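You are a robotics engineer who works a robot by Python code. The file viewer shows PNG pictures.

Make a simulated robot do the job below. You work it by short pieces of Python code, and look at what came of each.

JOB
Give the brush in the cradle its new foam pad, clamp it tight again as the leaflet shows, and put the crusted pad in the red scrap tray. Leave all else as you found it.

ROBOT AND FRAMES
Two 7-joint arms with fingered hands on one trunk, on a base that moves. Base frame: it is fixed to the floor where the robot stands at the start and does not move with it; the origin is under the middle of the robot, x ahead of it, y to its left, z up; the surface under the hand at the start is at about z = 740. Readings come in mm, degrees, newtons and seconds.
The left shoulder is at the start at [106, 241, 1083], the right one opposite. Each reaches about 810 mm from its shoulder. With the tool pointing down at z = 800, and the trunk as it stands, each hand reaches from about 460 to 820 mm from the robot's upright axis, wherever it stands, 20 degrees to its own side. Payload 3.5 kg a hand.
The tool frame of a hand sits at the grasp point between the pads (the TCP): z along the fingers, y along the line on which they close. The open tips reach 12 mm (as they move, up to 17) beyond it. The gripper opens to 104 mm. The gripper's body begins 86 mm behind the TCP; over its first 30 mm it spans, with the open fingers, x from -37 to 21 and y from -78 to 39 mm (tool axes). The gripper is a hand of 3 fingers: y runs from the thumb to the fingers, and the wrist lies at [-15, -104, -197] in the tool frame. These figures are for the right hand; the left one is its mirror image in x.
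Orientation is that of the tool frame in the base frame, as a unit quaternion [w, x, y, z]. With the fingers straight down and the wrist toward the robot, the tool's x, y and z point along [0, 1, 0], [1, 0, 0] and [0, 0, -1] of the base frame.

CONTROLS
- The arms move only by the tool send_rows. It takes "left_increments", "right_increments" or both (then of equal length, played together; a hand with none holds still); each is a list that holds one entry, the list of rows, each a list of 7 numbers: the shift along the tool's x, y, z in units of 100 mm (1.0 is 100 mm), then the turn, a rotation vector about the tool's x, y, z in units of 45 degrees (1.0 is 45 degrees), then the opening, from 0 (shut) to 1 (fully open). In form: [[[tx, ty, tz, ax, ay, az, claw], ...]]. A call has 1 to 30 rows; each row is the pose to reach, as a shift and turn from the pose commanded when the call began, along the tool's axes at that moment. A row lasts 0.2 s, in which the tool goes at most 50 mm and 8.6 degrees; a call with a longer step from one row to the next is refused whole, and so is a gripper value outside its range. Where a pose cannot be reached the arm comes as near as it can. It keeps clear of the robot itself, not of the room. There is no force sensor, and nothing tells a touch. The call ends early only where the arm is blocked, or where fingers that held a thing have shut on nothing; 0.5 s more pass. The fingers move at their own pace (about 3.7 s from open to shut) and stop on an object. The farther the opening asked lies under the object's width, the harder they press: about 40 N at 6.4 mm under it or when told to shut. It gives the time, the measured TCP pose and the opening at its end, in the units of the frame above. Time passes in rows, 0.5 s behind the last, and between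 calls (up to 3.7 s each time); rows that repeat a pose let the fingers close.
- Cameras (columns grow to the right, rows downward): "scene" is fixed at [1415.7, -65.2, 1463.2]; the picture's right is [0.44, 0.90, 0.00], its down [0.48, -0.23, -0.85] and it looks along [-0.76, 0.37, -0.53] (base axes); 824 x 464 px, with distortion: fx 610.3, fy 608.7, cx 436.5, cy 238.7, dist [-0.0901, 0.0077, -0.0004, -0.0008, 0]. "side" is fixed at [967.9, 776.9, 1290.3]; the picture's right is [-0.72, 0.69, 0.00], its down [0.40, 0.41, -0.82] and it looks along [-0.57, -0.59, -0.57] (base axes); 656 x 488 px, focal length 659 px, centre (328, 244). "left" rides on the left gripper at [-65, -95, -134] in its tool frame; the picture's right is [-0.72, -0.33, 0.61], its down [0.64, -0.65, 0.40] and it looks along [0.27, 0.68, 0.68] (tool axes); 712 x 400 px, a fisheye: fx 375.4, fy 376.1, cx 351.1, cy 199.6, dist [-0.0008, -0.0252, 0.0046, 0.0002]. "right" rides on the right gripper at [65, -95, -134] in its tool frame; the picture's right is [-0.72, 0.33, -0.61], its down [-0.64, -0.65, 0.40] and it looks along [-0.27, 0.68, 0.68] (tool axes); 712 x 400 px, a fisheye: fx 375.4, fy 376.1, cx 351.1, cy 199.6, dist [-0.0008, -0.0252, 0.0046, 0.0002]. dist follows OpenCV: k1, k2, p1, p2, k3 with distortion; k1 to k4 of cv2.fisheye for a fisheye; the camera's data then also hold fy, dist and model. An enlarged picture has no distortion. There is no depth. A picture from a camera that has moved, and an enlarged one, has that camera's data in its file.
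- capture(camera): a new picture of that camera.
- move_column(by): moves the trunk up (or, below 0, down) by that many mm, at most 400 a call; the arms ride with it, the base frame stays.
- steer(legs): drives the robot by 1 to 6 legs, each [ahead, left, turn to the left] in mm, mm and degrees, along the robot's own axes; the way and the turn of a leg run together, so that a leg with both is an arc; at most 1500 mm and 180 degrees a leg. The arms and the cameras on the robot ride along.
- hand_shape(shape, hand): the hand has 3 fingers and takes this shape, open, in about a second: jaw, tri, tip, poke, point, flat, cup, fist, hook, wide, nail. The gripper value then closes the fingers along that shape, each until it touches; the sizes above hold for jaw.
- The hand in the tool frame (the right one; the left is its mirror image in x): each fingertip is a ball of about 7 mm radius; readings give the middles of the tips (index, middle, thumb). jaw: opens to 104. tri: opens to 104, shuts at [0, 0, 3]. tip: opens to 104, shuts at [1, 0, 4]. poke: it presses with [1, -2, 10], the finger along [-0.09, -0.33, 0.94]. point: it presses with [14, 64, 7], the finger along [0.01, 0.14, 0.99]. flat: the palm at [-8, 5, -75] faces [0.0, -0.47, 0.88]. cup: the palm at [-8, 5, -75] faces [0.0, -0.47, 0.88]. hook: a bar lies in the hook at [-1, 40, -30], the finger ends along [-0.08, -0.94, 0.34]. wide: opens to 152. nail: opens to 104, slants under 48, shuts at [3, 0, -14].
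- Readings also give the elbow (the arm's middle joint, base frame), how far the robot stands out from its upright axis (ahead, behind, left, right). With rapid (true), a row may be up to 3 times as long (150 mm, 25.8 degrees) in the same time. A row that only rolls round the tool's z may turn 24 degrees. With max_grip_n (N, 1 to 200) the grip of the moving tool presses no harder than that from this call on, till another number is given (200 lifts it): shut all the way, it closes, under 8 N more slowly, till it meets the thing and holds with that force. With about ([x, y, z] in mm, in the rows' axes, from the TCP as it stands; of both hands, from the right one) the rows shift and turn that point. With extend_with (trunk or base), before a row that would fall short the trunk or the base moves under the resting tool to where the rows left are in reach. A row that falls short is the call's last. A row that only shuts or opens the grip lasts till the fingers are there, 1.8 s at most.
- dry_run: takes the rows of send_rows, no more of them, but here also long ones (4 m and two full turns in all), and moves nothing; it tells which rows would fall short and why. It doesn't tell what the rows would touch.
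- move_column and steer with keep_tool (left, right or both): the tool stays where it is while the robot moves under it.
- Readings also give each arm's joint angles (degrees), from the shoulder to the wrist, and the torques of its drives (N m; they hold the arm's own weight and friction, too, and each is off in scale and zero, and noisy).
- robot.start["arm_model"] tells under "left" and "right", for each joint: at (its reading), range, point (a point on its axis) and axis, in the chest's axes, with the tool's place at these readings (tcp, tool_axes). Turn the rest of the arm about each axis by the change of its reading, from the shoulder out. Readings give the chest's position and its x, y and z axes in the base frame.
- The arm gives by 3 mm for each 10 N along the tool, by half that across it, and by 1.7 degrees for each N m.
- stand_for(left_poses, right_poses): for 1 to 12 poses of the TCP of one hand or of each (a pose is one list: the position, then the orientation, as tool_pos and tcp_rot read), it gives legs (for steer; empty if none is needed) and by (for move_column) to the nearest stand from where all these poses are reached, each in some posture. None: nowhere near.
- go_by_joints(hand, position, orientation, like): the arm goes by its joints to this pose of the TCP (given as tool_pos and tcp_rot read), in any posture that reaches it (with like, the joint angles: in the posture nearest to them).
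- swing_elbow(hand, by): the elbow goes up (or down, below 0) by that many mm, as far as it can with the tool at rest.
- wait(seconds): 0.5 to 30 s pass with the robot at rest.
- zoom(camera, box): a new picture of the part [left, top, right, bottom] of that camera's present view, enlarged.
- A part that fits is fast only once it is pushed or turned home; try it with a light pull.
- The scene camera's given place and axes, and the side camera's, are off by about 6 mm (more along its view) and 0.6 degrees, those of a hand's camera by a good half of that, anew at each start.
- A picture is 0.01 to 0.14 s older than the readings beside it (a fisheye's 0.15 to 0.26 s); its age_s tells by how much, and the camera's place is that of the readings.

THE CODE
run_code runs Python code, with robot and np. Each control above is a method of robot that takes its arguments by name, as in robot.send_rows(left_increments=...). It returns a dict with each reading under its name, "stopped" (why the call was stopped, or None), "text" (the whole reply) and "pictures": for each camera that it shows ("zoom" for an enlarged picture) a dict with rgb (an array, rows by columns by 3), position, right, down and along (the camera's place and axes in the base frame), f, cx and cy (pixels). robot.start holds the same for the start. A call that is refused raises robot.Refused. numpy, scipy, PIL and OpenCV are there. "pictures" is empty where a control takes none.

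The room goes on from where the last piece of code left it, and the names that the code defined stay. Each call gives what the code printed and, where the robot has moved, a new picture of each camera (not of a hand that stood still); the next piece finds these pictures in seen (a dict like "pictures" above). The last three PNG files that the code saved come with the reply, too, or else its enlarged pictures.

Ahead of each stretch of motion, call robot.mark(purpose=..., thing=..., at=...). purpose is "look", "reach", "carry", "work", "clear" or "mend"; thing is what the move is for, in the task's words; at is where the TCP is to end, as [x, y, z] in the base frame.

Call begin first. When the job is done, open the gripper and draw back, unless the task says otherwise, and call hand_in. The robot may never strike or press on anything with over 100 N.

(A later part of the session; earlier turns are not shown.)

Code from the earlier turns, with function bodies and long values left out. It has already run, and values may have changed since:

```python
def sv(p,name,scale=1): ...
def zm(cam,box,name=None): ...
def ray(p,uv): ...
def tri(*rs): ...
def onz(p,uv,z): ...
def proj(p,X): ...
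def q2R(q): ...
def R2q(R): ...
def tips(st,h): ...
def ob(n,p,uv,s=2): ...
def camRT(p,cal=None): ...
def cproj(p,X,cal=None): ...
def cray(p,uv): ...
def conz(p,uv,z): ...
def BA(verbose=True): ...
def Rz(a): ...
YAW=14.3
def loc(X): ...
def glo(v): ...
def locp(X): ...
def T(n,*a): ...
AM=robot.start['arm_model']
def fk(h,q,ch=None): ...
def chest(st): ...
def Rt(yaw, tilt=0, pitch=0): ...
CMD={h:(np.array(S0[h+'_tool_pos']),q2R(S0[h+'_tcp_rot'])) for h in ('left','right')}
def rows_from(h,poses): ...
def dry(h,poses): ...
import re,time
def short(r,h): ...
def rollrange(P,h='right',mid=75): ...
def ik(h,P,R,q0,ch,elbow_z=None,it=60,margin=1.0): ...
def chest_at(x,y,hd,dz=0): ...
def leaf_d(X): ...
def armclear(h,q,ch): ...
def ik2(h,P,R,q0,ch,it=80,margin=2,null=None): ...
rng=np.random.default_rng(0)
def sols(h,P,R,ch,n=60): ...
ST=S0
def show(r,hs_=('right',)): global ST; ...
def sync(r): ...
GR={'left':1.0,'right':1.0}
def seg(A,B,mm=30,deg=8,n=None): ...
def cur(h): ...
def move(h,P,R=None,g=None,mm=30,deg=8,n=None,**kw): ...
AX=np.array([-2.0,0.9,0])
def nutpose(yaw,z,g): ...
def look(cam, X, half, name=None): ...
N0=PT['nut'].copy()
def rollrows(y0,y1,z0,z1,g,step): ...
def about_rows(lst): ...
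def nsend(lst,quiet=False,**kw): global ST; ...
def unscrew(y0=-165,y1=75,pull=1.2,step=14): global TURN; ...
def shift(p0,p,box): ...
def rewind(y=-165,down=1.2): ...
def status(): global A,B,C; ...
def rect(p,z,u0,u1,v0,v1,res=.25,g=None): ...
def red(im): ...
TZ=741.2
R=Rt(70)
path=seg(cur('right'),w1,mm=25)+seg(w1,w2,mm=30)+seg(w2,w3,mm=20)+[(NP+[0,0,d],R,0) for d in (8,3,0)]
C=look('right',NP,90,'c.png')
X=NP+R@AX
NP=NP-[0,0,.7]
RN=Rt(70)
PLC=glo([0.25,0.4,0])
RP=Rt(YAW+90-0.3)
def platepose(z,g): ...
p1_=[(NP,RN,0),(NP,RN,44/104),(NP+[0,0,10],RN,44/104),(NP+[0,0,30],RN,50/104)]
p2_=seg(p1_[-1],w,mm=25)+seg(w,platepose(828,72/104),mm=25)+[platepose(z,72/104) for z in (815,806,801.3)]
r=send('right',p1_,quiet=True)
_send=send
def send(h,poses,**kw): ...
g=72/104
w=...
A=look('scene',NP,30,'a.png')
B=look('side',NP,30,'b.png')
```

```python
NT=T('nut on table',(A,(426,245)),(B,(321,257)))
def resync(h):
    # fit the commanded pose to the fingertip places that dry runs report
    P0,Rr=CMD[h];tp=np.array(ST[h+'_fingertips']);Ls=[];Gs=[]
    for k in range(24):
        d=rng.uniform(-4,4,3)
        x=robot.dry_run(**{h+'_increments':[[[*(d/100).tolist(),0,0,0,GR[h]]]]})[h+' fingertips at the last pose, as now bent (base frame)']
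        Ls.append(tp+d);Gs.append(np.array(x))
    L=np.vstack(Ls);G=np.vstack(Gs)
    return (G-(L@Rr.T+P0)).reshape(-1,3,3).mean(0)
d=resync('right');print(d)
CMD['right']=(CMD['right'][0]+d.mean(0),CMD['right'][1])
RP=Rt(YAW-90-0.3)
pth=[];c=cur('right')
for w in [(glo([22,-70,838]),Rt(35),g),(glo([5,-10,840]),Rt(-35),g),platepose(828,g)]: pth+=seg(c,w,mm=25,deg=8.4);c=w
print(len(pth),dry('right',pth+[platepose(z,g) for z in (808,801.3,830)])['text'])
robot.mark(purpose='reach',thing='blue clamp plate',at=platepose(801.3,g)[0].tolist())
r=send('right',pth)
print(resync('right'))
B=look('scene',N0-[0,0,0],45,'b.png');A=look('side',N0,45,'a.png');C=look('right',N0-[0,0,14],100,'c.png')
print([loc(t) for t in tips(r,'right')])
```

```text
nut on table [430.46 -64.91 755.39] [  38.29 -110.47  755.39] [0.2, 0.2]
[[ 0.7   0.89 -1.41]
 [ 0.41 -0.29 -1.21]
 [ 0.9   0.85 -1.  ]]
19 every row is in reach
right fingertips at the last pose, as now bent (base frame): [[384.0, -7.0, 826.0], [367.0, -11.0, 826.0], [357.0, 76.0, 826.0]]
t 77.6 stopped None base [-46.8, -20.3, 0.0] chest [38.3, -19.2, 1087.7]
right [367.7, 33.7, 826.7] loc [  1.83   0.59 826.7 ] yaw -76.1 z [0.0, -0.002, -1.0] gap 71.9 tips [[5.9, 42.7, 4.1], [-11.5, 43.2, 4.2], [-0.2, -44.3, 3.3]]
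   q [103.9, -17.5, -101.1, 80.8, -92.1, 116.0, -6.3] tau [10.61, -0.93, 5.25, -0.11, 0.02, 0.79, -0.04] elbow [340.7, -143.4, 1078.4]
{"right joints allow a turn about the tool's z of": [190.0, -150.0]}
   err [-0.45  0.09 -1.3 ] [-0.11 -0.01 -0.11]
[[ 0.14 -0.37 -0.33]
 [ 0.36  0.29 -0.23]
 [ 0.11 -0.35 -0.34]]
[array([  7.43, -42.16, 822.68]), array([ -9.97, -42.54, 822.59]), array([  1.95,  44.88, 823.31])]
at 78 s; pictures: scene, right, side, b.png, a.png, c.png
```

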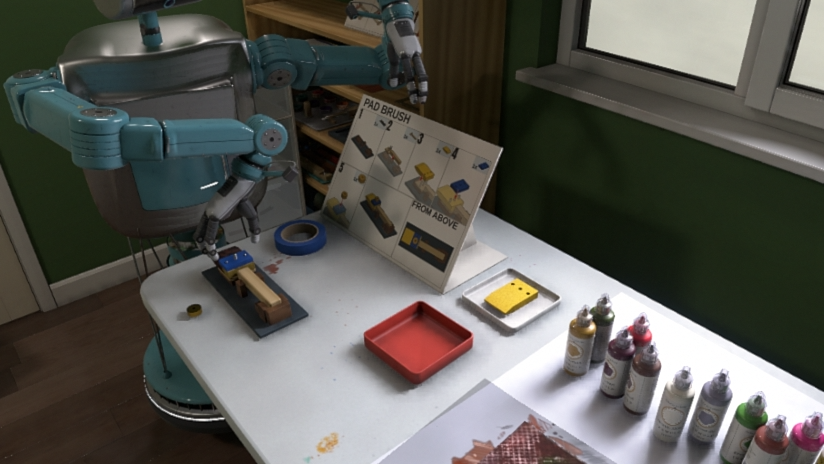

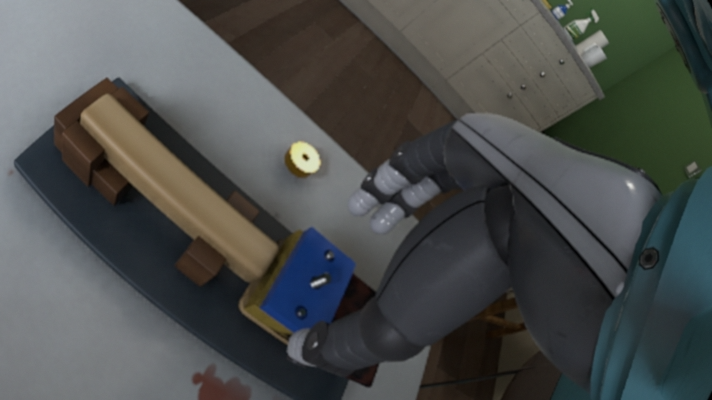

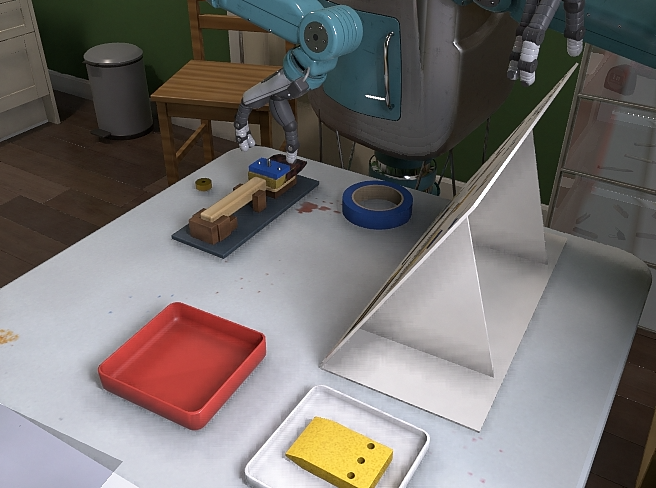

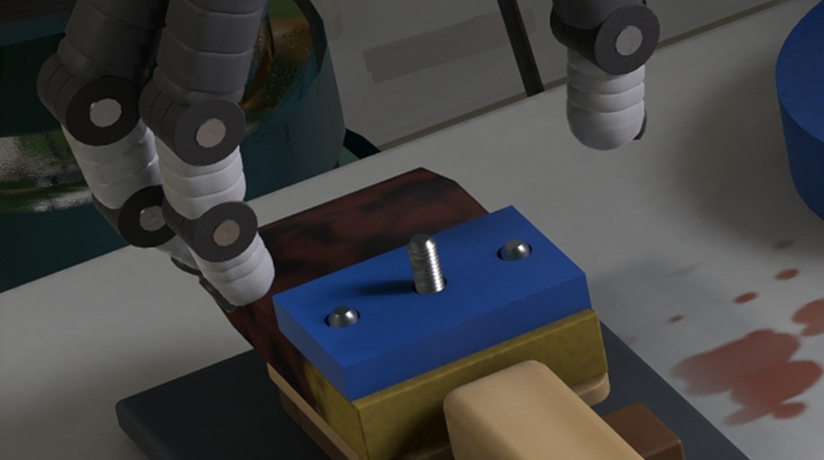

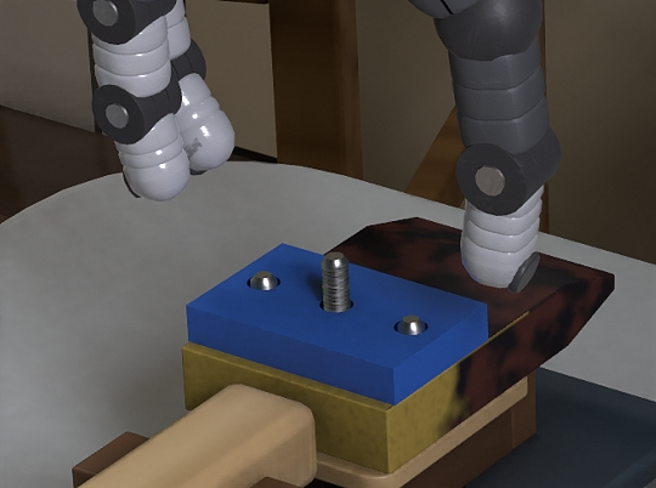

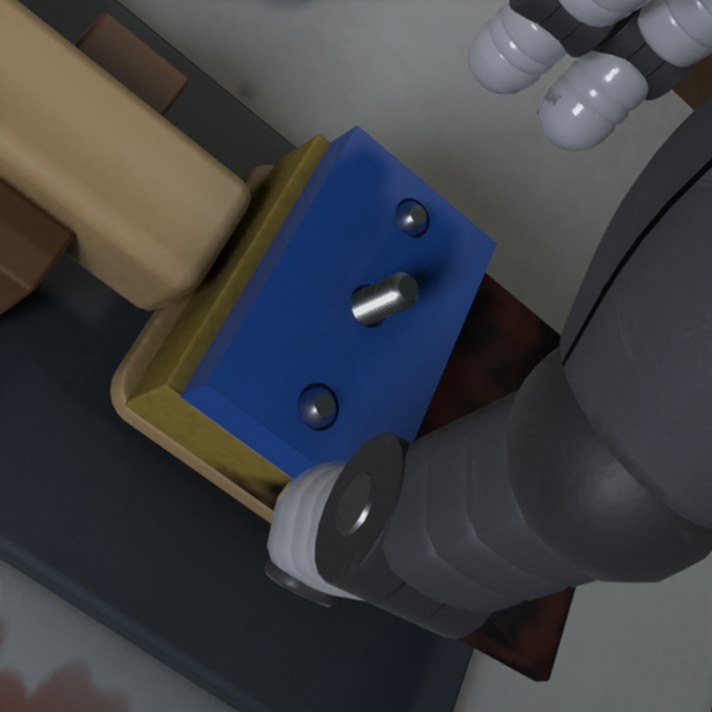

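```python
ti=T('index',(A,(158,174)),(B,(243,276)));tt=T('thumb',(A,(492,260)),(B,(604,119)))
zt=np.mean([ti[2],tt[2],823.2])
ZPL=828-(zt-795.8);print(ZPL)
assert 799<ZPL<803
pth=[platepose(z,g) for z in (816,806,ZPL)]+[platepose(ZPL,0)]
r=send('right',pth,max_grip_n=8)
B=look('scene',N0-[0,0,10],45,'b.png');A=look('side',N0-[0,0,10],45,'a.png');C=look('right',N0-[0,0,14],100,'c.png')
print([loc(t) for t in tips(r,'right')])
```

```text
index [384.19  -4.68 823.02] [  8.33 -40.67 823.02] [0.2, 0.2]
thumb [358.08  77.   823.26] [  3.2   44.92 823.26] [0.8, 0.8]
800.6402678946098
t 80.0 stopped None base [-46.8, -20.3, 0.0] chest [39.9, -20.0, 1089.7]
right [368.1, 31.5, 800.2] loc [  1.68  -1.64 800.2 ] yaw -76.0 z [0.0, -0.002, -1.0] gap 51.5 tips [[5.9, 33.6, 3.8], [-10.9, 32.5, 4.4], [0.1, -33.1, 3.7]]
   q [99.2, -17.6, -102.5, 79.3, -96.6, 115.2, -6.9] tau [11.37, -0.5, 5.1, 0.29, -0.06, 0.76, -0.04] elbow [333.8, -141.3, 1053.3]
{"right joints allow a turn about the tool's z of": [190.0, -170.0]}
   err [-0.05 -2.11 -0.44] [-0.11 -0.01  0.01]
[array([  7.41, -35.28, 796.47]), array([ -9.39, -34.09, 795.87]), array([  1.95,  31.45, 796.43])]
at 80 s; pictures: scene, right, side, b.png, a.png, c.png
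```

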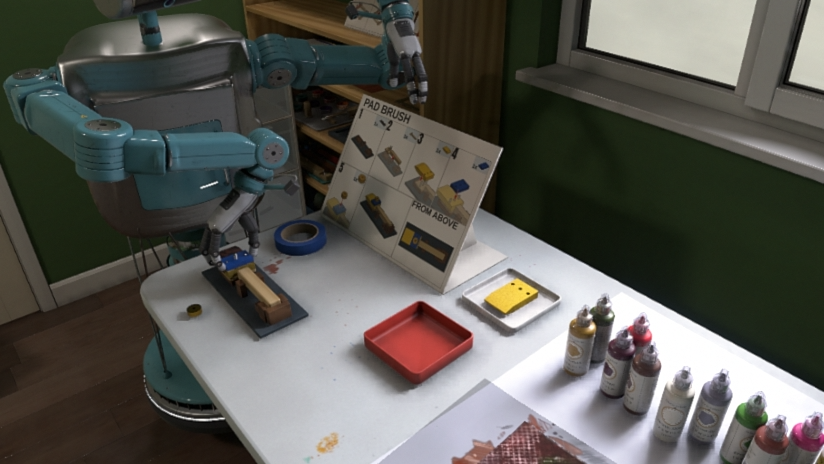

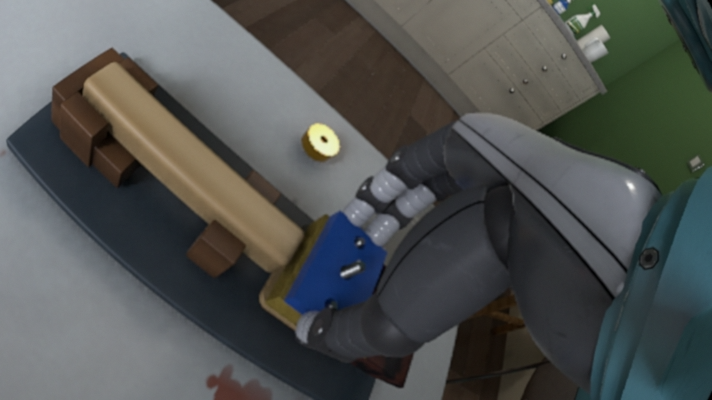

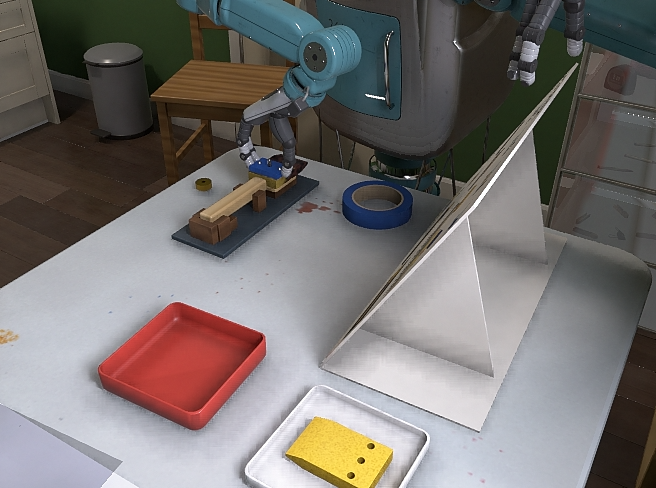

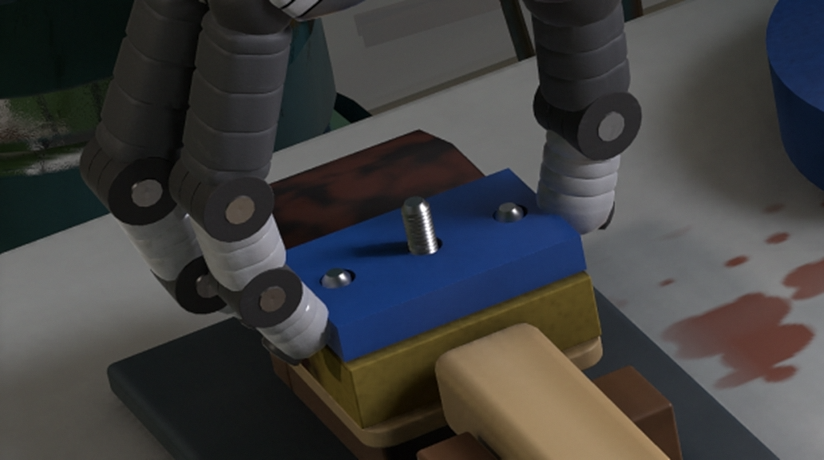

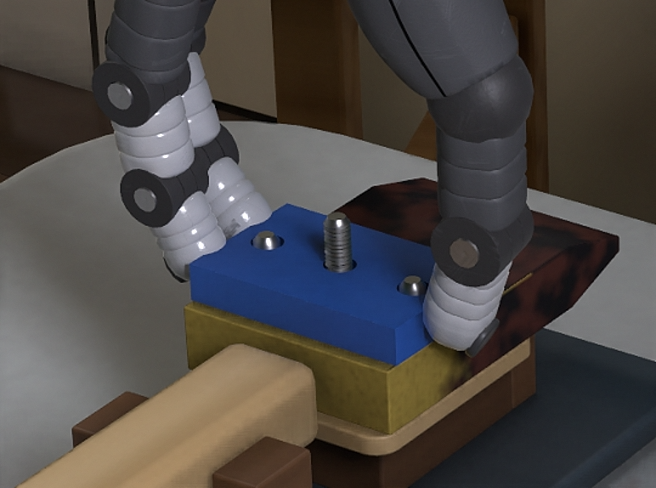

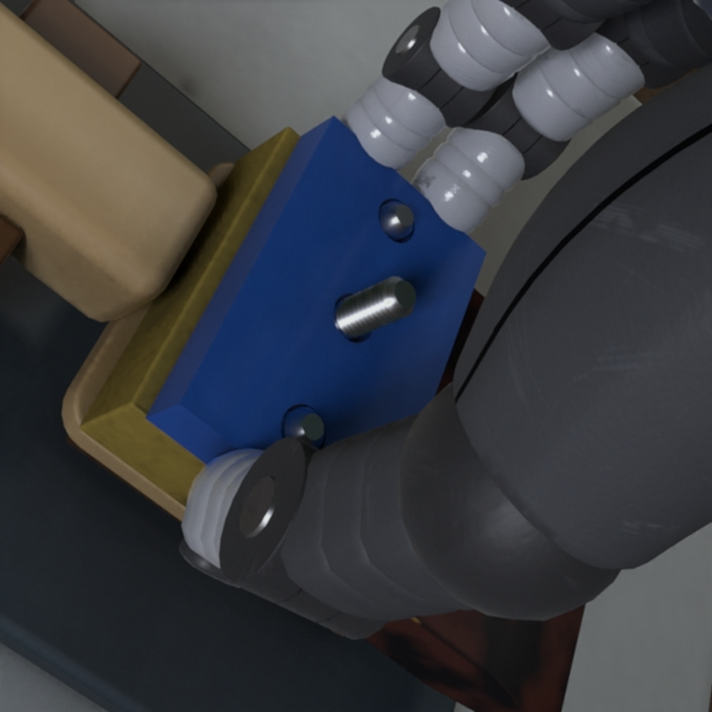

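```python
robot.mark(purpose='carry',thing='blue clamp plate',at=platepose(ZPL+36,0)[0].tolist())
r=send('right',[platepose(ZPL+d,0) for d in (3,7,12,18,26,36)])
B=look('scene',N0+[0,0,5],45,'b.png');A=look('side',N0+[0,0,5],45,'a.png');C=look('right',N0+[0,0,22],100,'c.png')
PLref=(A,B,C)
```

```text
t 81.6 stopped None base [-46.8, -20.3, 0.0] chest [40.0, -20.0, 1089.6]
right [367.6, 33.7, 836.2] loc [  1.74   0.61 836.2 ] yaw -76.0 z [0.0, -0.002, -1.0] gap 51.1 tips [[5.5, 31.5, 3.5], [-11.3, 31.6, 4.4], [0.1, -33.1, 3.7]]
   q [105.9, -17.5, -101.5, 81.2, -90.2, 115.3, -6.4] tau [10.66, -0.54, 5.01, -0.2, -0.05, 0.72, -0.08] elbow [337.2, -147.1, 1088.2]
{"right joints allow a turn about the tool's z of": [190.0, -150.0]}
   err [-0.55  0.09 -0.44] [-0.11 -0.01  0.01]
at 82 s; pictures: scene, right, side, b.png, a.png, c.png
```

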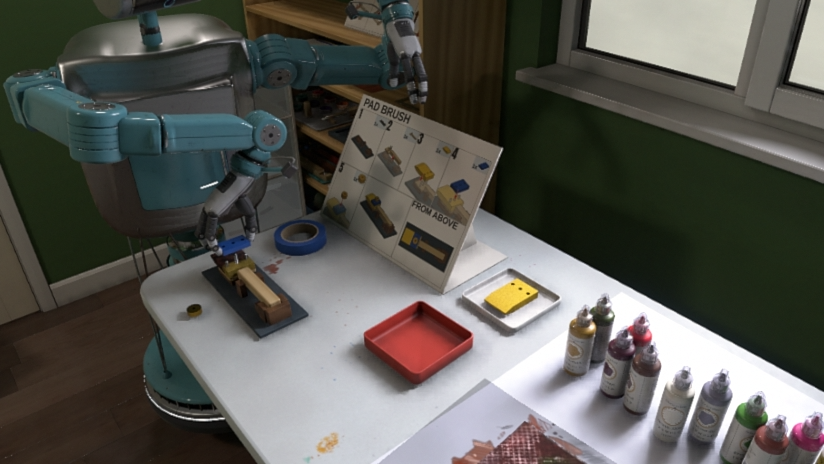

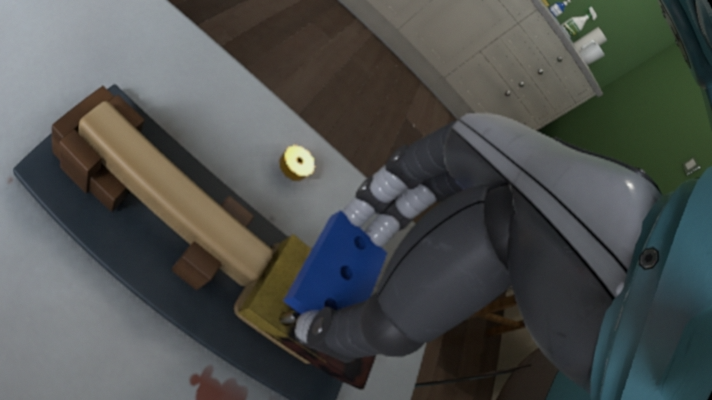

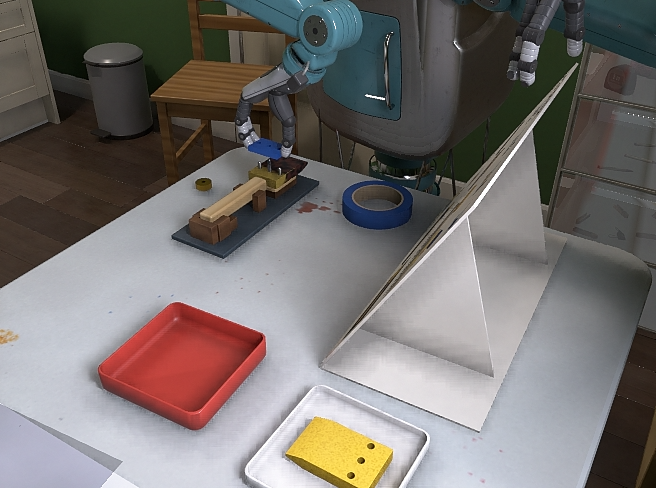

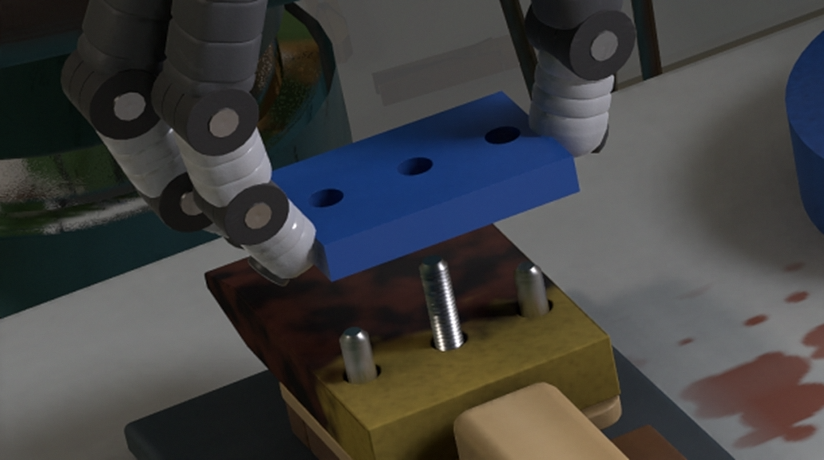

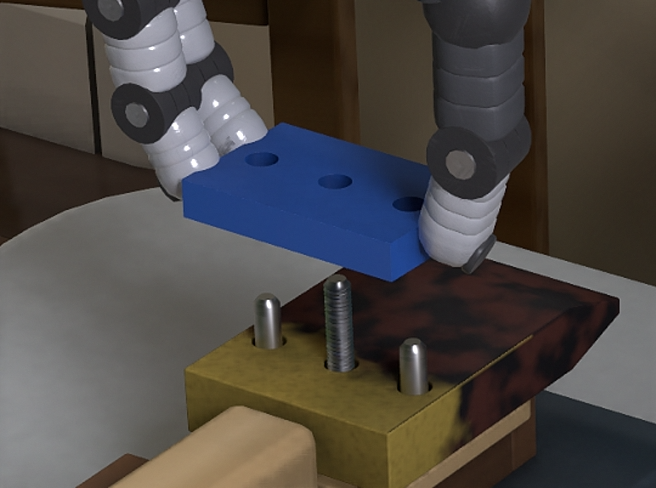

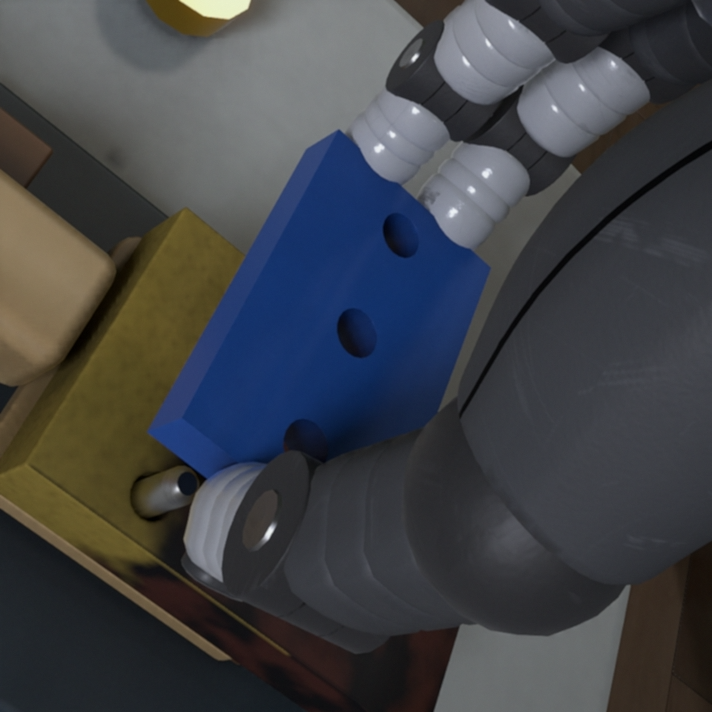

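```python
ph=[T('hole-',(A,(262,159)),(B,(325,198))),T('hole0',(A,(335,181)),(B,(415,166))),T('hole+',(A,(409,204)),(B,(502,135)))]
pins=[T('pin-',(A,(266,296)),(B,(354,331))),T('stud',(A,(337,278)),(B,(432,260))),T('pin+',(A,(413,341)),(B,(529,265)))]
PARK=(glo([110,-130,835]),Rt(35),0)
pth=seg(cur('right'),PARK,mm=25,deg=8.4)
robot.mark(purpose='carry',thing='blue clamp plate',at=PARK[0].tolist())
r=send('right',pth)
CH=chest(r);qL=np.array(r['left_joint angles'])
def jpath(qa,qb,n=15,pr=True):
    out=[]
    for t in np.linspace(0,1,n):
        q=qa+(qb-qa)*t;P,R,pts,_=fk('left',q,CH);c=armclear('left',q,CH)+[round(min(leaf_d(P+R@[0,y,z]) for y in(-60,0,60) for z in (4,-50))-15)]
        out.append(c)
        if pr: print(round(t,2),P.round(),R[:,2].round(2),'el',loc(pts[3]).round(),'wr',pts[5].round(),c)
    return np.min(out,0)
PO=glo([-34,0,880]);RO=Rt(YAW-90)
qO,e,pts=ik2('left',PO,RO,[122,27,-128,125,50,-28,45],CH);print(qO,e)
jpath(qL,qO)
```

```text
hole- [369.78  14.91 834.07] [ -0.79 -18.13 834.07] [0.1, 0.1]
hole0 [365.48  34.49 834.09] [ -0.12   1.9  834.09] [0.1, 0.1]
hole+ [361.02  53.79 833.9 ] [  0.33  21.71 833.9 ] [0.2, 0.2]
pin- [371.07  14.77 800.87] [  0.43 -18.58 800.87] [0.1, 0.1]
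stud [366.    33.91 810.51] [  0.24   1.21 810.51] [0.1, 0.1]
pin+ [361.9   53.95 800.9 ] [  1.21  21.64 800.9 ] [0.1, 0.1]
t 84.9 stopped None base [-46.8, -20.3, 0.0] chest [39.6, -19.9, 1087.9]
right [505.0, -66.4, 835.7] loc [ 110.16 -130.32  835.7 ] yaw 35.2 z [0.001, -0.003, -1.0] gap 51.1 tips [[5.5, 31.5, 3.5], [-11.3, 31.6, 4.4], [0.1, -33.1, 3.7]]
   q [111.6, 30.4, -109.0, 106.9, -119.3, 48.1, -124.2] tau [12.99, -0.37, 6.21, -0.3, -0.13, -0.35, -0.08] elbow [329.9, -386.7, 1109.9]
{"right joints allow a turn about the tool's z of": [170.0, -20.0]}
   err [ 0.23 -0.27  0.7 ] [-0.15 -0.05  0.23]
[ 144.95   28.58 -135.52  134.42   79.91  -15.67   31.76] 0.016044766167511607
0.0 [ 291.  436. 1054.] [ 0. -0. -1.] el [-206.  552. 1028.] wr [ 186.  451. 1251.] [57, 95, 103, 169, 31]
0.07 [ 321.  411. 1034.] [ 0.05 -0.11 -0.99] el [-195.  545. 1004.] wr [ 208.  454. 1222.] [44, 72, 81, 154, 20]
0.14 [ 353.  374. 1021.] [ 0.09 -0.23 -0.97] el [-177.  534.  982.] wr [ 234.  447. 1196.] [28, 48, 72, 146, 46]
0.21 [ 382.  327. 1015.] [ 0.12 -0.34 -0.93] el [-152.  519.  965.] wr [ 263.  428. 1174.] [8, 24, 87, 150, 85]
0.29 [ 406.  269. 1017.] [ 0.12 -0.43 -0.89] el [-124.  501.  955.] wr [ 292.  399. 1159.] [-14, -3, 112, 169, 134]
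0.36 [ 419.  206. 1025.] [ 0.11 -0.51 -0.85] el [-92. 480. 952.] wr [ 317.  359. 1152.] [-40, -27, 132, 199, 186]
0.43 [ 420.  139. 1035.] [ 0.07 -0.56 -0.82] el [-60. 458. 959.] wr [ 335.  312. 1150.] [-38, -37, 162, 236, 239]
0.5 [ 407.   75. 1043.] [ 0.03 -0.58 -0.81] el [-30. 434. 975.] wr [ 344.  261. 1150.] [-41, -44, 202, 273, 289]
0.57 [ 384.   18. 1042.] [-0.02 -0.57 -0.82] el [ -4. 411. 999.] wr [ 344.  210. 1150.] [-42, -39, 242, 305, 330]
0.64 [ 356.  -26. 1030.] [-0.06 -0.53 -0.85] el [  17.  390. 1031.] wr [ 337.  164. 1146.] [-6, -3, 277, 327, 357]
0.71 [ 329.  -55. 1006.] [-0.09 -0.45 -0.89] el [  30.  370. 1069.] wr [ 327.  128. 1135.] [35, 38, 301, 337, 364]
0.79 [310. -64. 972.] [-0.09 -0.35 -0.93] el [  35.  354. 1112.] wr [ 317.  104. 1119.] [79, 82, 312, 335, 352]
0.86 [304. -53. 935.] [-0.08 -0.24 -0.97] el [  31.  341. 1157.] wr [ 313.   96. 1101.] [120, 128, 309, 321, 325]
0.93 [312. -23. 902.] [-0.04 -0.12 -0.99] el [  17.  331. 1203.] wr [ 315.  105. 1085.] [137, 173, 295, 299, 287]
1.0 [333.  24. 880.] [ 0. -0. -1.] el [  -6.  326. 1247.] wr [ 322.  129. 1077.] [150, 206, 272, 270, 243]
at 85 s; pictures: scene, right, side
```

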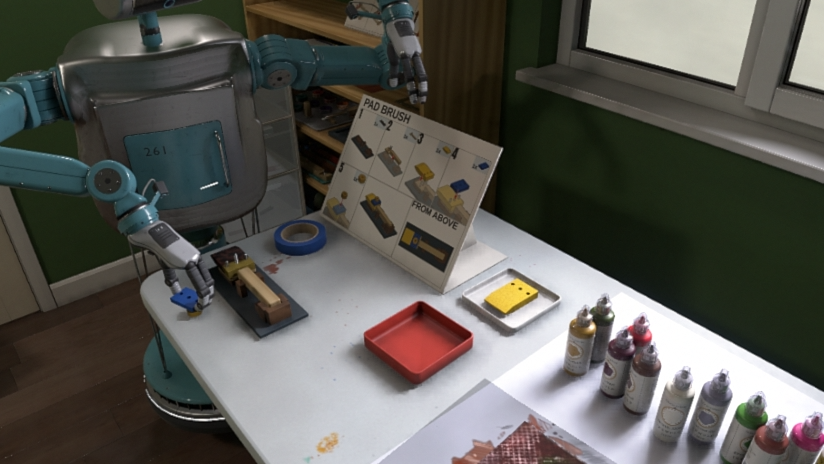

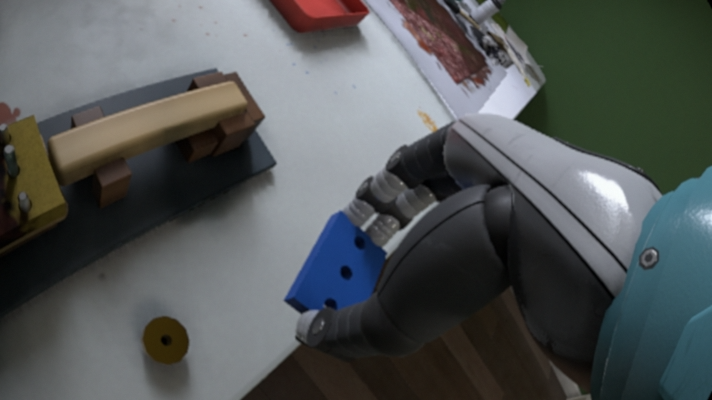

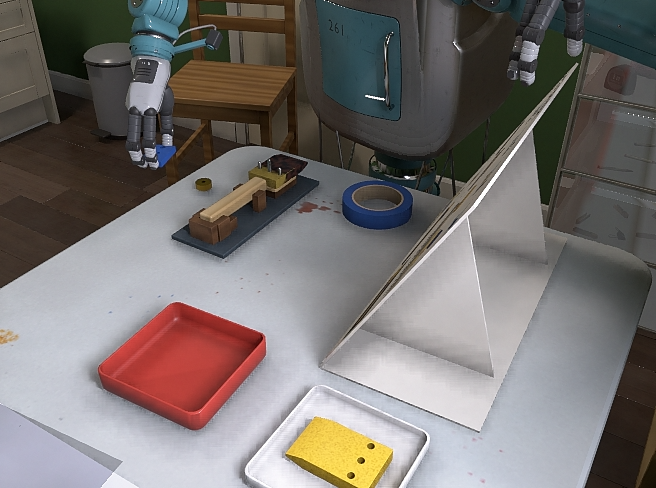

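```python
from scipy.optimize import minimize
PO=glo([-34,0,850])
qO,e,pts=ik2('left',PO,RO,[128,33,-122,135,70,-30,40],CH);print(qO,e,loc(pts[3]))
lo,hi=np.array(AM['left']['range']).T
def cost(qv):
    Ps=[];cs=[];tl=[]
    for qa,qb in ((qL,qv),(qv,qO)):
        for t in np.linspace(0,1,8)[1:]:
            q=qa+(qb-qa)*t;P,R,pts,_=fk('left',q,CH);Ps.append(P);tl.append(np.degrees(np.arccos(-R[2,2].clip(-1,1))))
            cs+=[leaf_d(pts[1]+(pts[3]-pts[1])*k)-48-70 for k in(.5,.7,.85,1)]+[leaf_d(pts[3]+(pts[5]-pts[3])*k)-45-70 for k in(.2,.5)]+[leaf_d(P+R@[0,y,4])-15-35 for y in(-60,60)]
    Ps=np.vstack([fk('left',qL,CH)[0]]+Ps)
    return np.linalg.norm(np.diff(Ps,axis=0),axis=1).sum()+.5*np.sum(np.minimum(cs,0)**2)+2*np.mean(tl)+.3*(np.abs(qv-qL).sum()+np.abs(qv-qO).sum())
t0=time.time()
s=minimize(cost,[130,72,-62,128,90,-85,25],method='L-BFGS-B',bounds=list(zip(lo+8,hi-8)),options={'maxiter':40,'eps':.05})
qV=s.x;print(qV,s.fun,time.time()-t0)
print(jpath(qL,qV,10));print(jpath(qV,qO,10))
```

```text
[ 129.1    35.27 -125.28  133.92   70.36  -27.5    32.1 ] 0.004878269287251316 [  21.91  348.35 1178.17]
[144.26 139.   -75.02 136.   137.42 -71.77  20.5 ] 1335.7890814088835 2.804309129714966
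0.0 [ 291.  436. 1054.] [ 0. -0. -1.] el [-206.  552. 1028.] wr [ 186.  451. 1251.] [57, 95, 103, 169, 31]
0.11 [ 315.  385. 1076.] [ 0.04  0.03 -1.  ] el [-171.  549. 1056.] wr [ 208.  414. 1270.] [48, 93, 133, 196, 63]
0.22 [ 319.  349. 1097.] [ 0.06  0.09 -0.99] el [-159.  546. 1093.] wr [ 213.  379. 1291.] [60, 110, 166, 222, 97]
0.33 [ 310.  330. 1111.] [ 0.07  0.15 -0.99] el [-171.  546. 1130.] wr [ 205.  354. 1307.] [82, 136, 188, 241, 117]
0.44 [ 294.  328. 1118.] [ 0.06  0.17 -0.98] el [-203.  548. 1155.] wr [ 189.  346. 1315.] [104, 163, 195, 249, 123]
0.56 [ 273.  335. 1121.] [ 0.06  0.12 -0.99] el [-249.  551. 1159.] wr [ 166.  356. 1316.] [120, 182, 190, 248, 119]
0.67 [ 251.  345. 1118.] [ 0.08 -0.01 -1.  ] el [-297.  552. 1138.] wr [ 135.  382. 1306.] [131, 191, 176, 241, 108]
0.78 [ 233.  349. 1111.] [ 0.15 -0.22 -0.96] el [-338.  548. 1093.] wr [ 102.  417. 1279.] [135, 184, 155, 227, 97]
0.89 [ 222.  344. 1105.] [ 0.25 -0.48 -0.84] el [-361.  535. 1028.] wr [  74.  452. 1233.] [134, 162, 129, 206, 92]
1.0 [ 220.  329. 1106.] [ 0.32 -0.73 -0.6 ] el [-357.  511.  953.] wr [  66.  477. 1171.] [129, 123, 103, 178, 103]
[ 48  93 103 169  31]
0.0 [ 220.  329. 1106.] [ 0.32 -0.73 -0.6 ] el [-357.  511.  953.] wr [  66.  477. 1171.] [129, 123, 103, 178, 103]
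0.11 [ 267.  314. 1101.] [ 0.26 -0.68 -0.68] el [-313.  538.  986.] wr [ 125.  464. 1187.] [109, 103, 113, 176, 115]
0.22 [ 311.  289. 1090.] [ 0.19 -0.62 -0.76] el [-264.  554. 1021.] wr [ 181.  438. 1195.] [88, 90, 125, 184, 132]
0.33 [ 347.  255. 1072.] [ 0.13 -0.54 -0.83] el [-214.  557. 1055.] wr [ 232.  402. 1196.] [70, 84, 140, 195, 155]
0.44 [ 375.  216. 1047.] [ 0.09 -0.45 -0.89] el [-164.  548. 1087.] wr [ 274.  358. 1188.] [59, 85, 157, 211, 182]
0.56 [ 392.  173. 1016.] [ 0.05 -0.35 -0.94] el [-115.  527. 1116.] wr [ 306.  309. 1171.] [58, 88, 175, 231, 203]
0.67 [396. 129. 979.] [ 0.02 -0.25 -0.97] el [ -71.  494. 1140.] wr [ 326.  259. 1147.] [68, 93, 198, 251, 219]
0.78 [387.  87. 938.] [ 0.01 -0.16 -0.99] el [ -32.  453. 1159.] wr [ 335.  210. 1118.] [85, 103, 224, 262, 230]
0.89 [366.  51. 895.] [ 0.   -0.08 -1.  ] el [  -1.  403. 1172.] wr [ 333.  166. 1084.] [104, 120, 245, 264, 233]
1.0 [333.  24. 850.] [ 0. -0. -1.] el [  22.  348. 1178.] wr [ 322.  129. 1047.] [125, 143, 258, 256, 229]
[ 58  84 103 176 103]
at 85 s; pictures: none, as the robot has not moved
```

```python
b=list(zip(lo+8,hi-8));b[1]=(55,92)
res=[]
for x0 in ([120,85,-45,128,100,-85,22],[150,70,-80,128,90,-75,25],[160,60,-100,130,90,-60,25]):
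    s=minimize(cost,x0,method='L-BFGS-B',bounds=b,options={'maxiter':60,'eps':.05});res.append(s);print(s.x,s.fun)
qV=min(res,key=lambda s:s.fun).x
print(jpath(qL,qV,10));print(jpath(qV,qO,10))
```

```text
[ 101.69   92.     82.25  136.    156.   -107.     20.49] 2497.098428835921
[ 101.72   92.     82.35  136.    156.   -107.     20.48] 2497.0971581341373
[ 101.68   92.     82.35  136.    156.   -107.     20.49] 2497.0976490366265
0.0 [ 291.  436. 1054.] [ 0. -0. -1.] el [-206.  552. 1028.] wr [ 186.  451. 1251.] [57, 95, 103, 169, 31]
0.11 [ 283.  408. 1106.] [ 0.18 -0.02 -0.98] el [-190.  550. 1034.] wr [ 148.  438. 1282.] [50, 96, 151, 202, 74]
0.22 [ 262.  381. 1153.] [ 0.35 -0.02 -0.94] el [-177.  549. 1043.] wr [ 102.  425. 1303.] [46, 97, 191, 225, 113]
0.33 [ 229.  357. 1188.] [ 0.5  -0.02 -0.87] el [-169.  548. 1055.] wr [  51.  412. 1312.] [47, 98, 220, 245, 143]
0.44 [ 189.  335. 1211.] [ 0.63 -0.01 -0.77] el [-167.  549. 1068.] wr [  -2.  399. 1309.] [52, 103, 236, 259, 162]
0.56 [ 147.  316. 1220.] [ 0.75  0.   -0.67] el [-170.  550. 1080.] wr [ -53.  386. 1293.] [58, 110, 247, 269, 172]
0.67 [ 106.  300. 1216.] [ 0.84  0.03 -0.54] el [-178.  552. 1089.] wr [-100.  373. 1265.] [66, 118, 253, 275, 178]
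0.78 [  72.  287. 1201.] [ 0.91  0.06 -0.41] el [-189.  554. 1094.] wr [-139.  359. 1226.] [73, 126, 255, 276, 179]
0.89 [  45.  277. 1177.] [ 0.96  0.1  -0.27] el [-202.  557. 1094.] wr [-167.  346. 1178.] [79, 133, 251, 273, 175]
1.0 [  29.  270. 1147.] [ 0.98  0.15 -0.12] el [-215.  559. 1088.] wr [-184.  333. 1125.] [82, 137, 244, 266, 167]
[ 46  95 103 169  31]
0.0 [  29.  270. 1147.] [ 0.98  0.15 -0.12] el [-215.  559. 1088.] wr [-184.  333. 1125.] [82, 137, 244, 266, 167]
0.11 [  53.  250. 1198.] [ 0.95 -0.09 -0.31] el [-178.  552. 1098.] wr [-142.  358. 1205.] [70, 123, 264, 274, 196]
0.22 [  97.  226. 1243.] [ 0.84 -0.29 -0.46] el [-141.  539. 1109.] wr [ -73.  368. 1272.] [61, 113, 284, 281, 230]
0.33 [ 156.  190. 1269.] [ 0.69 -0.42 -0.58] el [-104.  520. 1120.] wr [  13.  355. 1318.] [59, 108, 297, 291, 269]
0.44 [ 222.  141. 1268.] [ 0.54 -0.49 -0.68] el [ -70.  496. 1132.] wr [ 104.  319. 1337.] [63, 103, 304, 305, 310]
0.56 [ 282.   83. 1233.] [ 0.4  -0.49 -0.78] el [ -40.  467. 1143.] wr [ 187.  264. 1324.] [73, 101, 313, 322, 344]
0.67 [ 326.   28. 1164.] [ 0.28 -0.43 -0.86] el [ -16.  436. 1152.] wr [ 252.  203. 1282.] [85, 104, 317, 335, 366]
0.78 [ 348.   -9. 1068.] [ 0.17 -0.33 -0.93] el [   2.  405. 1161.] wr [ 295.  152. 1214.] [98, 113, 314, 340, 359]
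0.89 [350. -14. 958.] [ 0.08 -0.18 -0.98] el [  15.  375. 1169.] wr [ 317.  124. 1131.] [112, 126, 300, 315, 312]
1.0 [333.  24. 850.] [ 0. -0. -1.] el [  22.  348. 1178.] wr [ 322.  129. 1047.] [125, 143, 258, 256, 229]
[ 59 101 244 256 167]
at 85 s; pictures: none, as the robot has not moved
```

```python
cands=[]
for q1 in (90,115,140,160):
  for q2 in (65,75,85,90):
    for s13 in (50,65,80):
      for q5,q6 in ((90,-90),(90,-75),(100,-80)):
        qv=np.array([q1,q2,s13-q1,130,q5,q6,23.])
        c=np.minimum(jpath(qL,qv,10,False),jpath(qv,qO,10,False))
        cands.append((min(c[:4]),c[4],qv,fk('left',qv,CH)[0]))
cands.sort(key=lambda c:-min(c[0],c[1]+15))
for c in cands[:12]: print(c)
qV=np.array([130,88,-60,130,95,-80,23.]);print(jpath(qL,qV,10));print(jpath(qV,qO,10))
```

```text
(np.int64(37), np.int64(31), array([ 90.,  90., -10., 130.,  90., -90.,  23.]), array([ 350.7 ,  361.13, 1196.42]))
(np.int64(37), np.int64(31), array([ 90.,  90., -10., 130.,  90., -75.,  23.]), array([ 368.19,  323.89, 1237.22]))
(np.int64(37), np.int64(31), array([ 90.,  90., -10., 130., 100., -80.,  23.]), array([ 346.48,  307.11, 1203.94]))
(np.int64(36), np.int64(31), array([ 90.,  90., -25., 130.,  90., -90.,  23.]), array([ 370.12,  361.12, 1117.06]))
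(np.int64(36), np.int64(31), array([ 90.,  90., -25., 130.,  90., -75.,  23.]), array([ 397.56,  323.89, 1151.94]))
(np.int64(36), np.int64(31), array([ 90.,  90., -25., 130., 100., -80.,  23.]), array([ 367.98,  307.1 , 1125.41]))
(np.int64(34), np.int64(31), array([ 90.,  90., -40., 130.,  90., -90.,  23.]), array([ 368.33,  361.11, 1035.37]))
(np.int64(34), np.int64(31), array([ 90.,  90., -40., 130.,  90., -75.,  23.]), array([ 403.87,  323.88, 1061.97]))
(np.int64(34), np.int64(31), array([ 90.,  90., -40., 130., 100., -80.,  23.]), array([ 368.43,  307.09, 1043.99]))
(np.int64(34), np.int64(31), array([115.,  90., -35., 130.,  90., -90.,  23.]), array([ 350.71,  361.13, 1196.42]))
(np.int64(34), np.int64(31), array([115.,  90., -35., 130.,  90., -75.,  23.]), array([ 368.19,  323.89, 1237.22]))
(np.int64(34), np.int64(31), array([115.,  90., -35., 130., 100., -80.,  23.]), array([ 346.49,  307.11, 1203.93]))
0.0 [ 291.  436. 1054.] [ 0. -0. -1.] el [-206.  552. 1028.] wr [ 186.  451. 1251.] [57, 95, 103, 169, 31]
0.11 [ 317.  409. 1062.] [ 0.06 -0.02 -1.  ] el [-181.  547. 1027.] wr [ 202.  438. 1252.] [42, 82, 111, 177, 40]
0.22 [ 338.  383. 1075.] [ 0.12 -0.03 -0.99] el [-159.  542. 1034.] wr [ 215.  422. 1258.] [33, 76, 129, 189, 63]
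0.33 [ 353.  360. 1090.] [ 0.17 -0.02 -0.99] el [-142.  538. 1046.] wr [ 224.  404. 1267.] [29, 76, 150, 204, 87]
0.44 [ 363.  340. 1105.] [ 0.22 -0.   -0.98] el [-131.  535. 1061.] wr [ 228.  387. 1277.] [32, 81, 172, 218, 110]
0.56 [ 370.  325. 1120.] [ 0.27  0.01 -0.96] el [-127.  534. 1078.] wr [ 228.  373. 1286.] [39, 90, 191, 230, 128]
0.67 [ 374.  316. 1132.] [ 0.31  0.03 -0.95] el [-128.  535. 1092.] wr [ 225.  362. 1293.] [48, 99, 206, 239, 142]
0.78 [ 376.  311. 1144.] [ 0.35  0.04 -0.94] el [-134.  537. 1103.] wr [ 220.  356. 1298.] [56, 108, 217, 245, 152]
0.89 [ 377.  310. 1153.] [ 0.39  0.04 -0.92] el [-143.  540. 1110.] wr [ 215.  355. 1301.] [63, 115, 223, 249, 159]
1.0 [ 377.  310. 1161.] [ 0.43  0.02 -0.9 ] el [-152.  543. 1111.] wr [ 209.  357. 1301.] [67, 118, 227, 249, 163]
[ 29  76 103 169  31]
0.0 [ 377.  310. 1161.] [ 0.43  0.02 -0.9 ] el [-152.  543. 1111.] wr [ 209.  357. 1301.] [67, 118, 227, 249, 163]
0.11 [ 404.  267. 1140.] [ 0.4  -0.01 -0.91] el [-124.  530. 1122.] wr [ 246.  329. 1285.] [64, 116, 235, 255, 184]
0.22 [ 423.  223. 1114.] [ 0.37 -0.03 -0.93] el [ -98.  514. 1133.] wr [ 277.  299. 1265.] [65, 113, 247, 262, 209]
0.33 [ 433.  179. 1083.] [ 0.34 -0.05 -0.94] el [ -73.  496. 1142.] wr [ 301.  267. 1240.] [69, 111, 253, 271, 232]
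0.44 [ 435.  138. 1048.] [ 0.29 -0.07 -0.95] el [ -51.  475. 1151.] wr [ 319.  235. 1212.] [77, 110, 256, 281, 249]
0.56 [ 428.  101. 1010.] [ 0.24 -0.07 -0.97] el [ -31.  453. 1158.] wr [ 330.  205. 1181.] [85, 111, 260, 288, 260]
0.67 [413.  69. 970.] [ 0.19 -0.07 -0.98] el [ -14.  428. 1165.] wr [ 335.  179. 1148.] [94, 115, 265, 288, 263]
0.78 [391.  46. 929.] [ 0.13 -0.06 -0.99] el [   0.  403. 1170.] wr [ 335.  157. 1114.] [104, 122, 268, 283, 259]
0.89 [364.  30. 889.] [ 0.07 -0.03 -1.  ] el [  13.  376. 1175.] wr [ 330.  140. 1080.] [114, 131, 266, 272, 248]
1.0 [333.  24. 850.] [ 0. -0. -1.] el [  22.  348. 1178.] wr [ 322.  129. 1047.] [125, 143, 258, 256, 229]
[ 64 110 227 249 163]
at 85 s; pictures: none, as the robot has not moved
```

```python
for qv in ([125,100,-72,130,105,-88,23.],[130,105,-78,132,110,-85,23.]):
    qV=np.array(qv);print(jpath(qL,qV,8));print(jpath(qV,qO,10))
```

```text
0.0 [ 291.  436. 1054.] [ 0. -0. -1.] el [-206.  552. 1028.] wr [ 186.  451. 1251.] [57, 95, 103, 169, 31]
0.14 [ 319.  397. 1056.] [ 0.01 -0.   -1.  ] el [-172.  547. 1037.] wr [ 216.  427. 1253.] [41, 82, 110, 180, 43]
0.29 [ 334.  366. 1062.] [ 0.01  0.03 -1.  ] el [-151.  542. 1056.] wr [ 235.  401. 1260.] [38, 84, 129, 195, 67]
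0.43 [ 340.  349. 1066.] [-0.    0.08 -1.  ] el [-144.  541. 1079.] wr [ 245.  380. 1266.] [47, 94, 143, 207, 82]
0.57 [ 338.  344. 1066.] [-0.02  0.1  -0.99] el [-151.  543. 1098.] wr [ 247.  370. 1269.] [59, 107, 147, 212, 86]
0.71 [ 333.  349. 1061.] [-0.04  0.09 -0.99] el [-167.  548. 1107.] wr [ 245.  374. 1266.] [70, 117, 140, 208, 80]
0.86 [ 325.  355. 1051.] [-0.06  0.04 -1.  ] el [-187.  553. 1101.] wr [ 239.  388. 1255.] [76, 118, 125, 198, 70]
1.0 [ 320.  354. 1036.] [-0.07 -0.07 -1.  ] el [-203.  557. 1082.] wr [ 234.  406. 1237.] [75, 109, 105, 183, 62]
[ 38  82 103 169  31]
0.0 [ 320.  354. 1036.] [-0.07 -0.07 -1.  ] el [-203.  557. 1082.] wr [ 234.  406. 1237.] [75, 109, 105, 183, 62]
0.11 [ 355.  317. 1026.] [-0.04 -0.06 -1.  ] el [-167.  549. 1093.] wr [ 268.  376. 1224.] [63, 101, 124, 192, 91]
0.22 [ 382.  276. 1012.] [-0.01 -0.04 -1.  ] el [-132.  536. 1105.] wr [ 296.  342. 1208.] [56, 95, 152, 205, 121]
0.33 [401. 232. 996.] [ 0.01 -0.04 -1.  ] el [-100.  518. 1117.] wr [ 317.  306. 1190.] [56, 92, 182, 223, 150]
0.44 [411. 188. 977.] [ 0.03 -0.03 -1.  ] el [ -71.  497. 1128.] wr [ 332.  269. 1170.] [61, 90, 204, 241, 176]
0.56 [411. 145. 956.] [ 0.04 -0.02 -1.  ] el [ -45.  473. 1140.] wr [ 340.  234. 1148.] [70, 92, 221, 255, 199]
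0.67 [403. 105. 931.] [ 0.04 -0.02 -1.  ] el [ -22.  445. 1151.] wr [ 342.  201. 1124.] [82, 99, 237, 264, 217]
0.78 [386.  71. 905.] [ 0.04 -0.02 -1.  ] el [  -4.  415. 1161.] wr [ 339.  172. 1099.] [95, 109, 249, 267, 228]
0.89 [362.  43. 878.] [ 0.03 -0.01 -1.  ] el [  11.  382. 1170.] wr [ 332.  148. 1073.] [110, 124, 256, 265, 232]
1.0 [333.  24. 850.] [ 0. -0. -1.] el [  22.  348. 1178.] wr [ 322.  129. 1047.] [125, 143, 258, 256, 229]
[ 56  90 105 183  62]
0.0 [ 291.  436. 1054.] [ 0. -0. -1.] el [-206.  552. 1028.] wr [ 186.  451. 1251.] [57, 95, 103, 169, 31]
0.14 [ 319.  392. 1058.] [ 0.01  0.   -1.  ] el [-171.  547. 1040.] wr [ 217.  423. 1255.] [41, 83, 113, 182, 47]
0.29 [ 332.  359. 1064.] [ 0.    0.04 -1.  ] el [-151.  543. 1064.] wr [ 235.  394. 1263.] [42, 88, 134, 199, 72]
0.43 [ 334.  342. 1067.] [-0.01  0.09 -1.  ] el [-149.  543. 1089.] wr [ 242.  373. 1269.] [54, 101, 147, 211, 86]
0.57 [ 328.  340. 1065.] [-0.03  0.1  -0.99] el [-162.  546. 1107.] wr [ 241.  367. 1269.] [68, 116, 148, 213, 86]
0.71 [ 318.  346. 1057.] [-0.06  0.07 -1.  ] el [-185.  552. 1111.] wr [ 235.  376. 1263.] [79, 123, 136, 206, 78]
0.86 [ 308.  349. 1044.] [-0.08 -0.04 -1.  ] el [-209.  558. 1097.] wr [ 226.  396. 1247.] [83, 120, 116, 192, 67]
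1.0 [ 302.  341. 1027.] [-0.08 -0.19 -0.98] el [-224.  559. 1066.] wr [ 220.  417. 1221.] [79, 103, 94, 175, 65]
[ 41  83  94 169  31]
0.0 [ 302.  341. 1027.] [-0.08 -0.19 -0.98] el [-224.  559. 1066.] wr [ 220.  417. 1221.] [79, 103, 94, 175, 65]
0.11 [ 338.  309. 1019.] [-0.06 -0.16 -0.99] el [-186.  554. 1082.] wr [ 256.  387. 1212.] [67, 96, 114, 184, 91]
0.22 [ 366.  273. 1007.] [-0.04 -0.13 -0.99] el [-150.  543. 1097.] wr [ 285.  353. 1200.] [58, 92, 142, 198, 119]
0.33 [387. 233. 993.] [-0.03 -0.1  -0.99] el [-115.  527. 1112.] wr [ 309.  317. 1185.] [56, 90, 170, 215, 145]
0.44 [399. 192. 975.] [-0.01 -0.07 -1.  ] el [ -83.  506. 1127.] wr [ 325.  280. 1167.] [60, 89, 193, 234, 171]
0.56 [403. 150. 954.] [ 0.01 -0.05 -1.  ] el [ -54.  481. 1140.] wr [ 335.  244. 1146.] [69, 92, 211, 249, 193]
0.67 [397. 111. 931.] [ 0.02 -0.04 -1.  ] el [ -29.  452. 1152.] wr [ 339.  209. 1123.] [81, 99, 229, 259, 211]
0.78 [383.  76. 905.] [ 0.02 -0.03 -1.  ] el [  -8.  420. 1162.] wr [ 338.  178. 1099.] [95, 110, 244, 264, 223]
0.89 [362.  46. 878.] [ 0.02 -0.01 -1.  ] el [   9.  385. 1171.] wr [ 332.  151. 1073.] [110, 124, 253, 263, 230]
1.0 [333.  24. 850.] [ 0. -0. -1.] el [  22.  348. 1178.] wr [ 322.  129. 1047.] [125, 143, 258, 256, 229]
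[ 56  89  94 175  65]
at 85 s; pictures: none, as the robot has not moved
```

```python
qV=np.array([125,100,-69,130,105,-88,23.]);PV,RV,_,_=fk('left',qV,CH)
robot.mark(purpose='reach',thing='crusted pad',at=PV.tolist())
r=robot.go_by_joints(hand='left',position=PV.tolist(),orientation=R2q(RV),like=qV.tolist());show(r,('left',))
CH=chest(r);qL2=np.array(r['left_joint angles']);print(jpath(qL2,qO,10))
```

```text
t 89.5 stopped None base [-46.8, -20.3, 0.0] chest [39.7, -20.0, 1087.4]
left [321.3, 355.8, 1050.7] loc [  36.43  324.17 1050.7 ] yaw -12.6 z [-0.02, -0.065, -0.998] gap 103.9 tips [[-5.5, 57.8, 3.0], [10.0, 59.0, 4.4], [-0.3, -59.0, 2.0]]
   q [119.1, 100.4, -63.6, 129.9, 105.8, -87.1, 22.7] tau [2.25, -3.24, 4.41, -1.8, -0.13, 0.5, 0.09] elbow [27.3, 521.4, 1086.4]
0.0 [ 320.  355. 1051.] [-0.02 -0.07 -1.  ] el [-207.  558. 1087.] wr [ 225.  405. 1247.] [79, 115, 117, 191, 68]
0.11 [ 357.  316. 1038.] [ 0.   -0.07 -1.  ] el [-169.  549. 1095.] wr [ 262.  377. 1232.] [65, 104, 132, 197, 97]
0.22 [ 384.  273. 1023.] [ 0.02 -0.07 -1.  ] el [-133.  536. 1103.] wr [ 292.  344. 1214.] [56, 96, 158, 209, 128]
0.33 [ 403.  227. 1006.] [ 0.04 -0.07 -1.  ] el [-100.  519. 1113.] wr [ 315.  307. 1195.] [53, 90, 186, 226, 158]
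0.44 [412. 181. 985.] [ 0.05 -0.06 -1.  ] el [ -70.  497. 1123.] wr [ 330.  270. 1174.] [57, 87, 207, 244, 185]
0.56 [412. 137. 962.] [ 0.05 -0.06 -1.  ] el [ -44.  472. 1134.] wr [ 339.  233. 1151.] [66, 88, 222, 259, 208]
0.67 [402.  97. 937.] [ 0.05 -0.05 -1.  ] el [ -21.  444. 1145.] wr [ 342.  200. 1126.] [78, 95, 239, 268, 225]
0.78 [385.  64. 909.] [ 0.04 -0.04 -1.  ] el [  -2.  414. 1156.] wr [ 339.  170. 1100.] [93, 106, 251, 271, 235]
0.89 [361.  39. 879.] [ 0.02 -0.03 -1.  ] el [  12.  382. 1167.] wr [ 332.  147. 1073.] [109, 122, 257, 266, 236]
1.0 [333.  24. 849.] [-0.  0. -1.] el [  22.  348. 1178.] wr [ 322.  129. 1047.] [124, 143, 257, 256, 229]
[ 53  87 117 191  68]
at 90 s; pictures: scene, left, side
```

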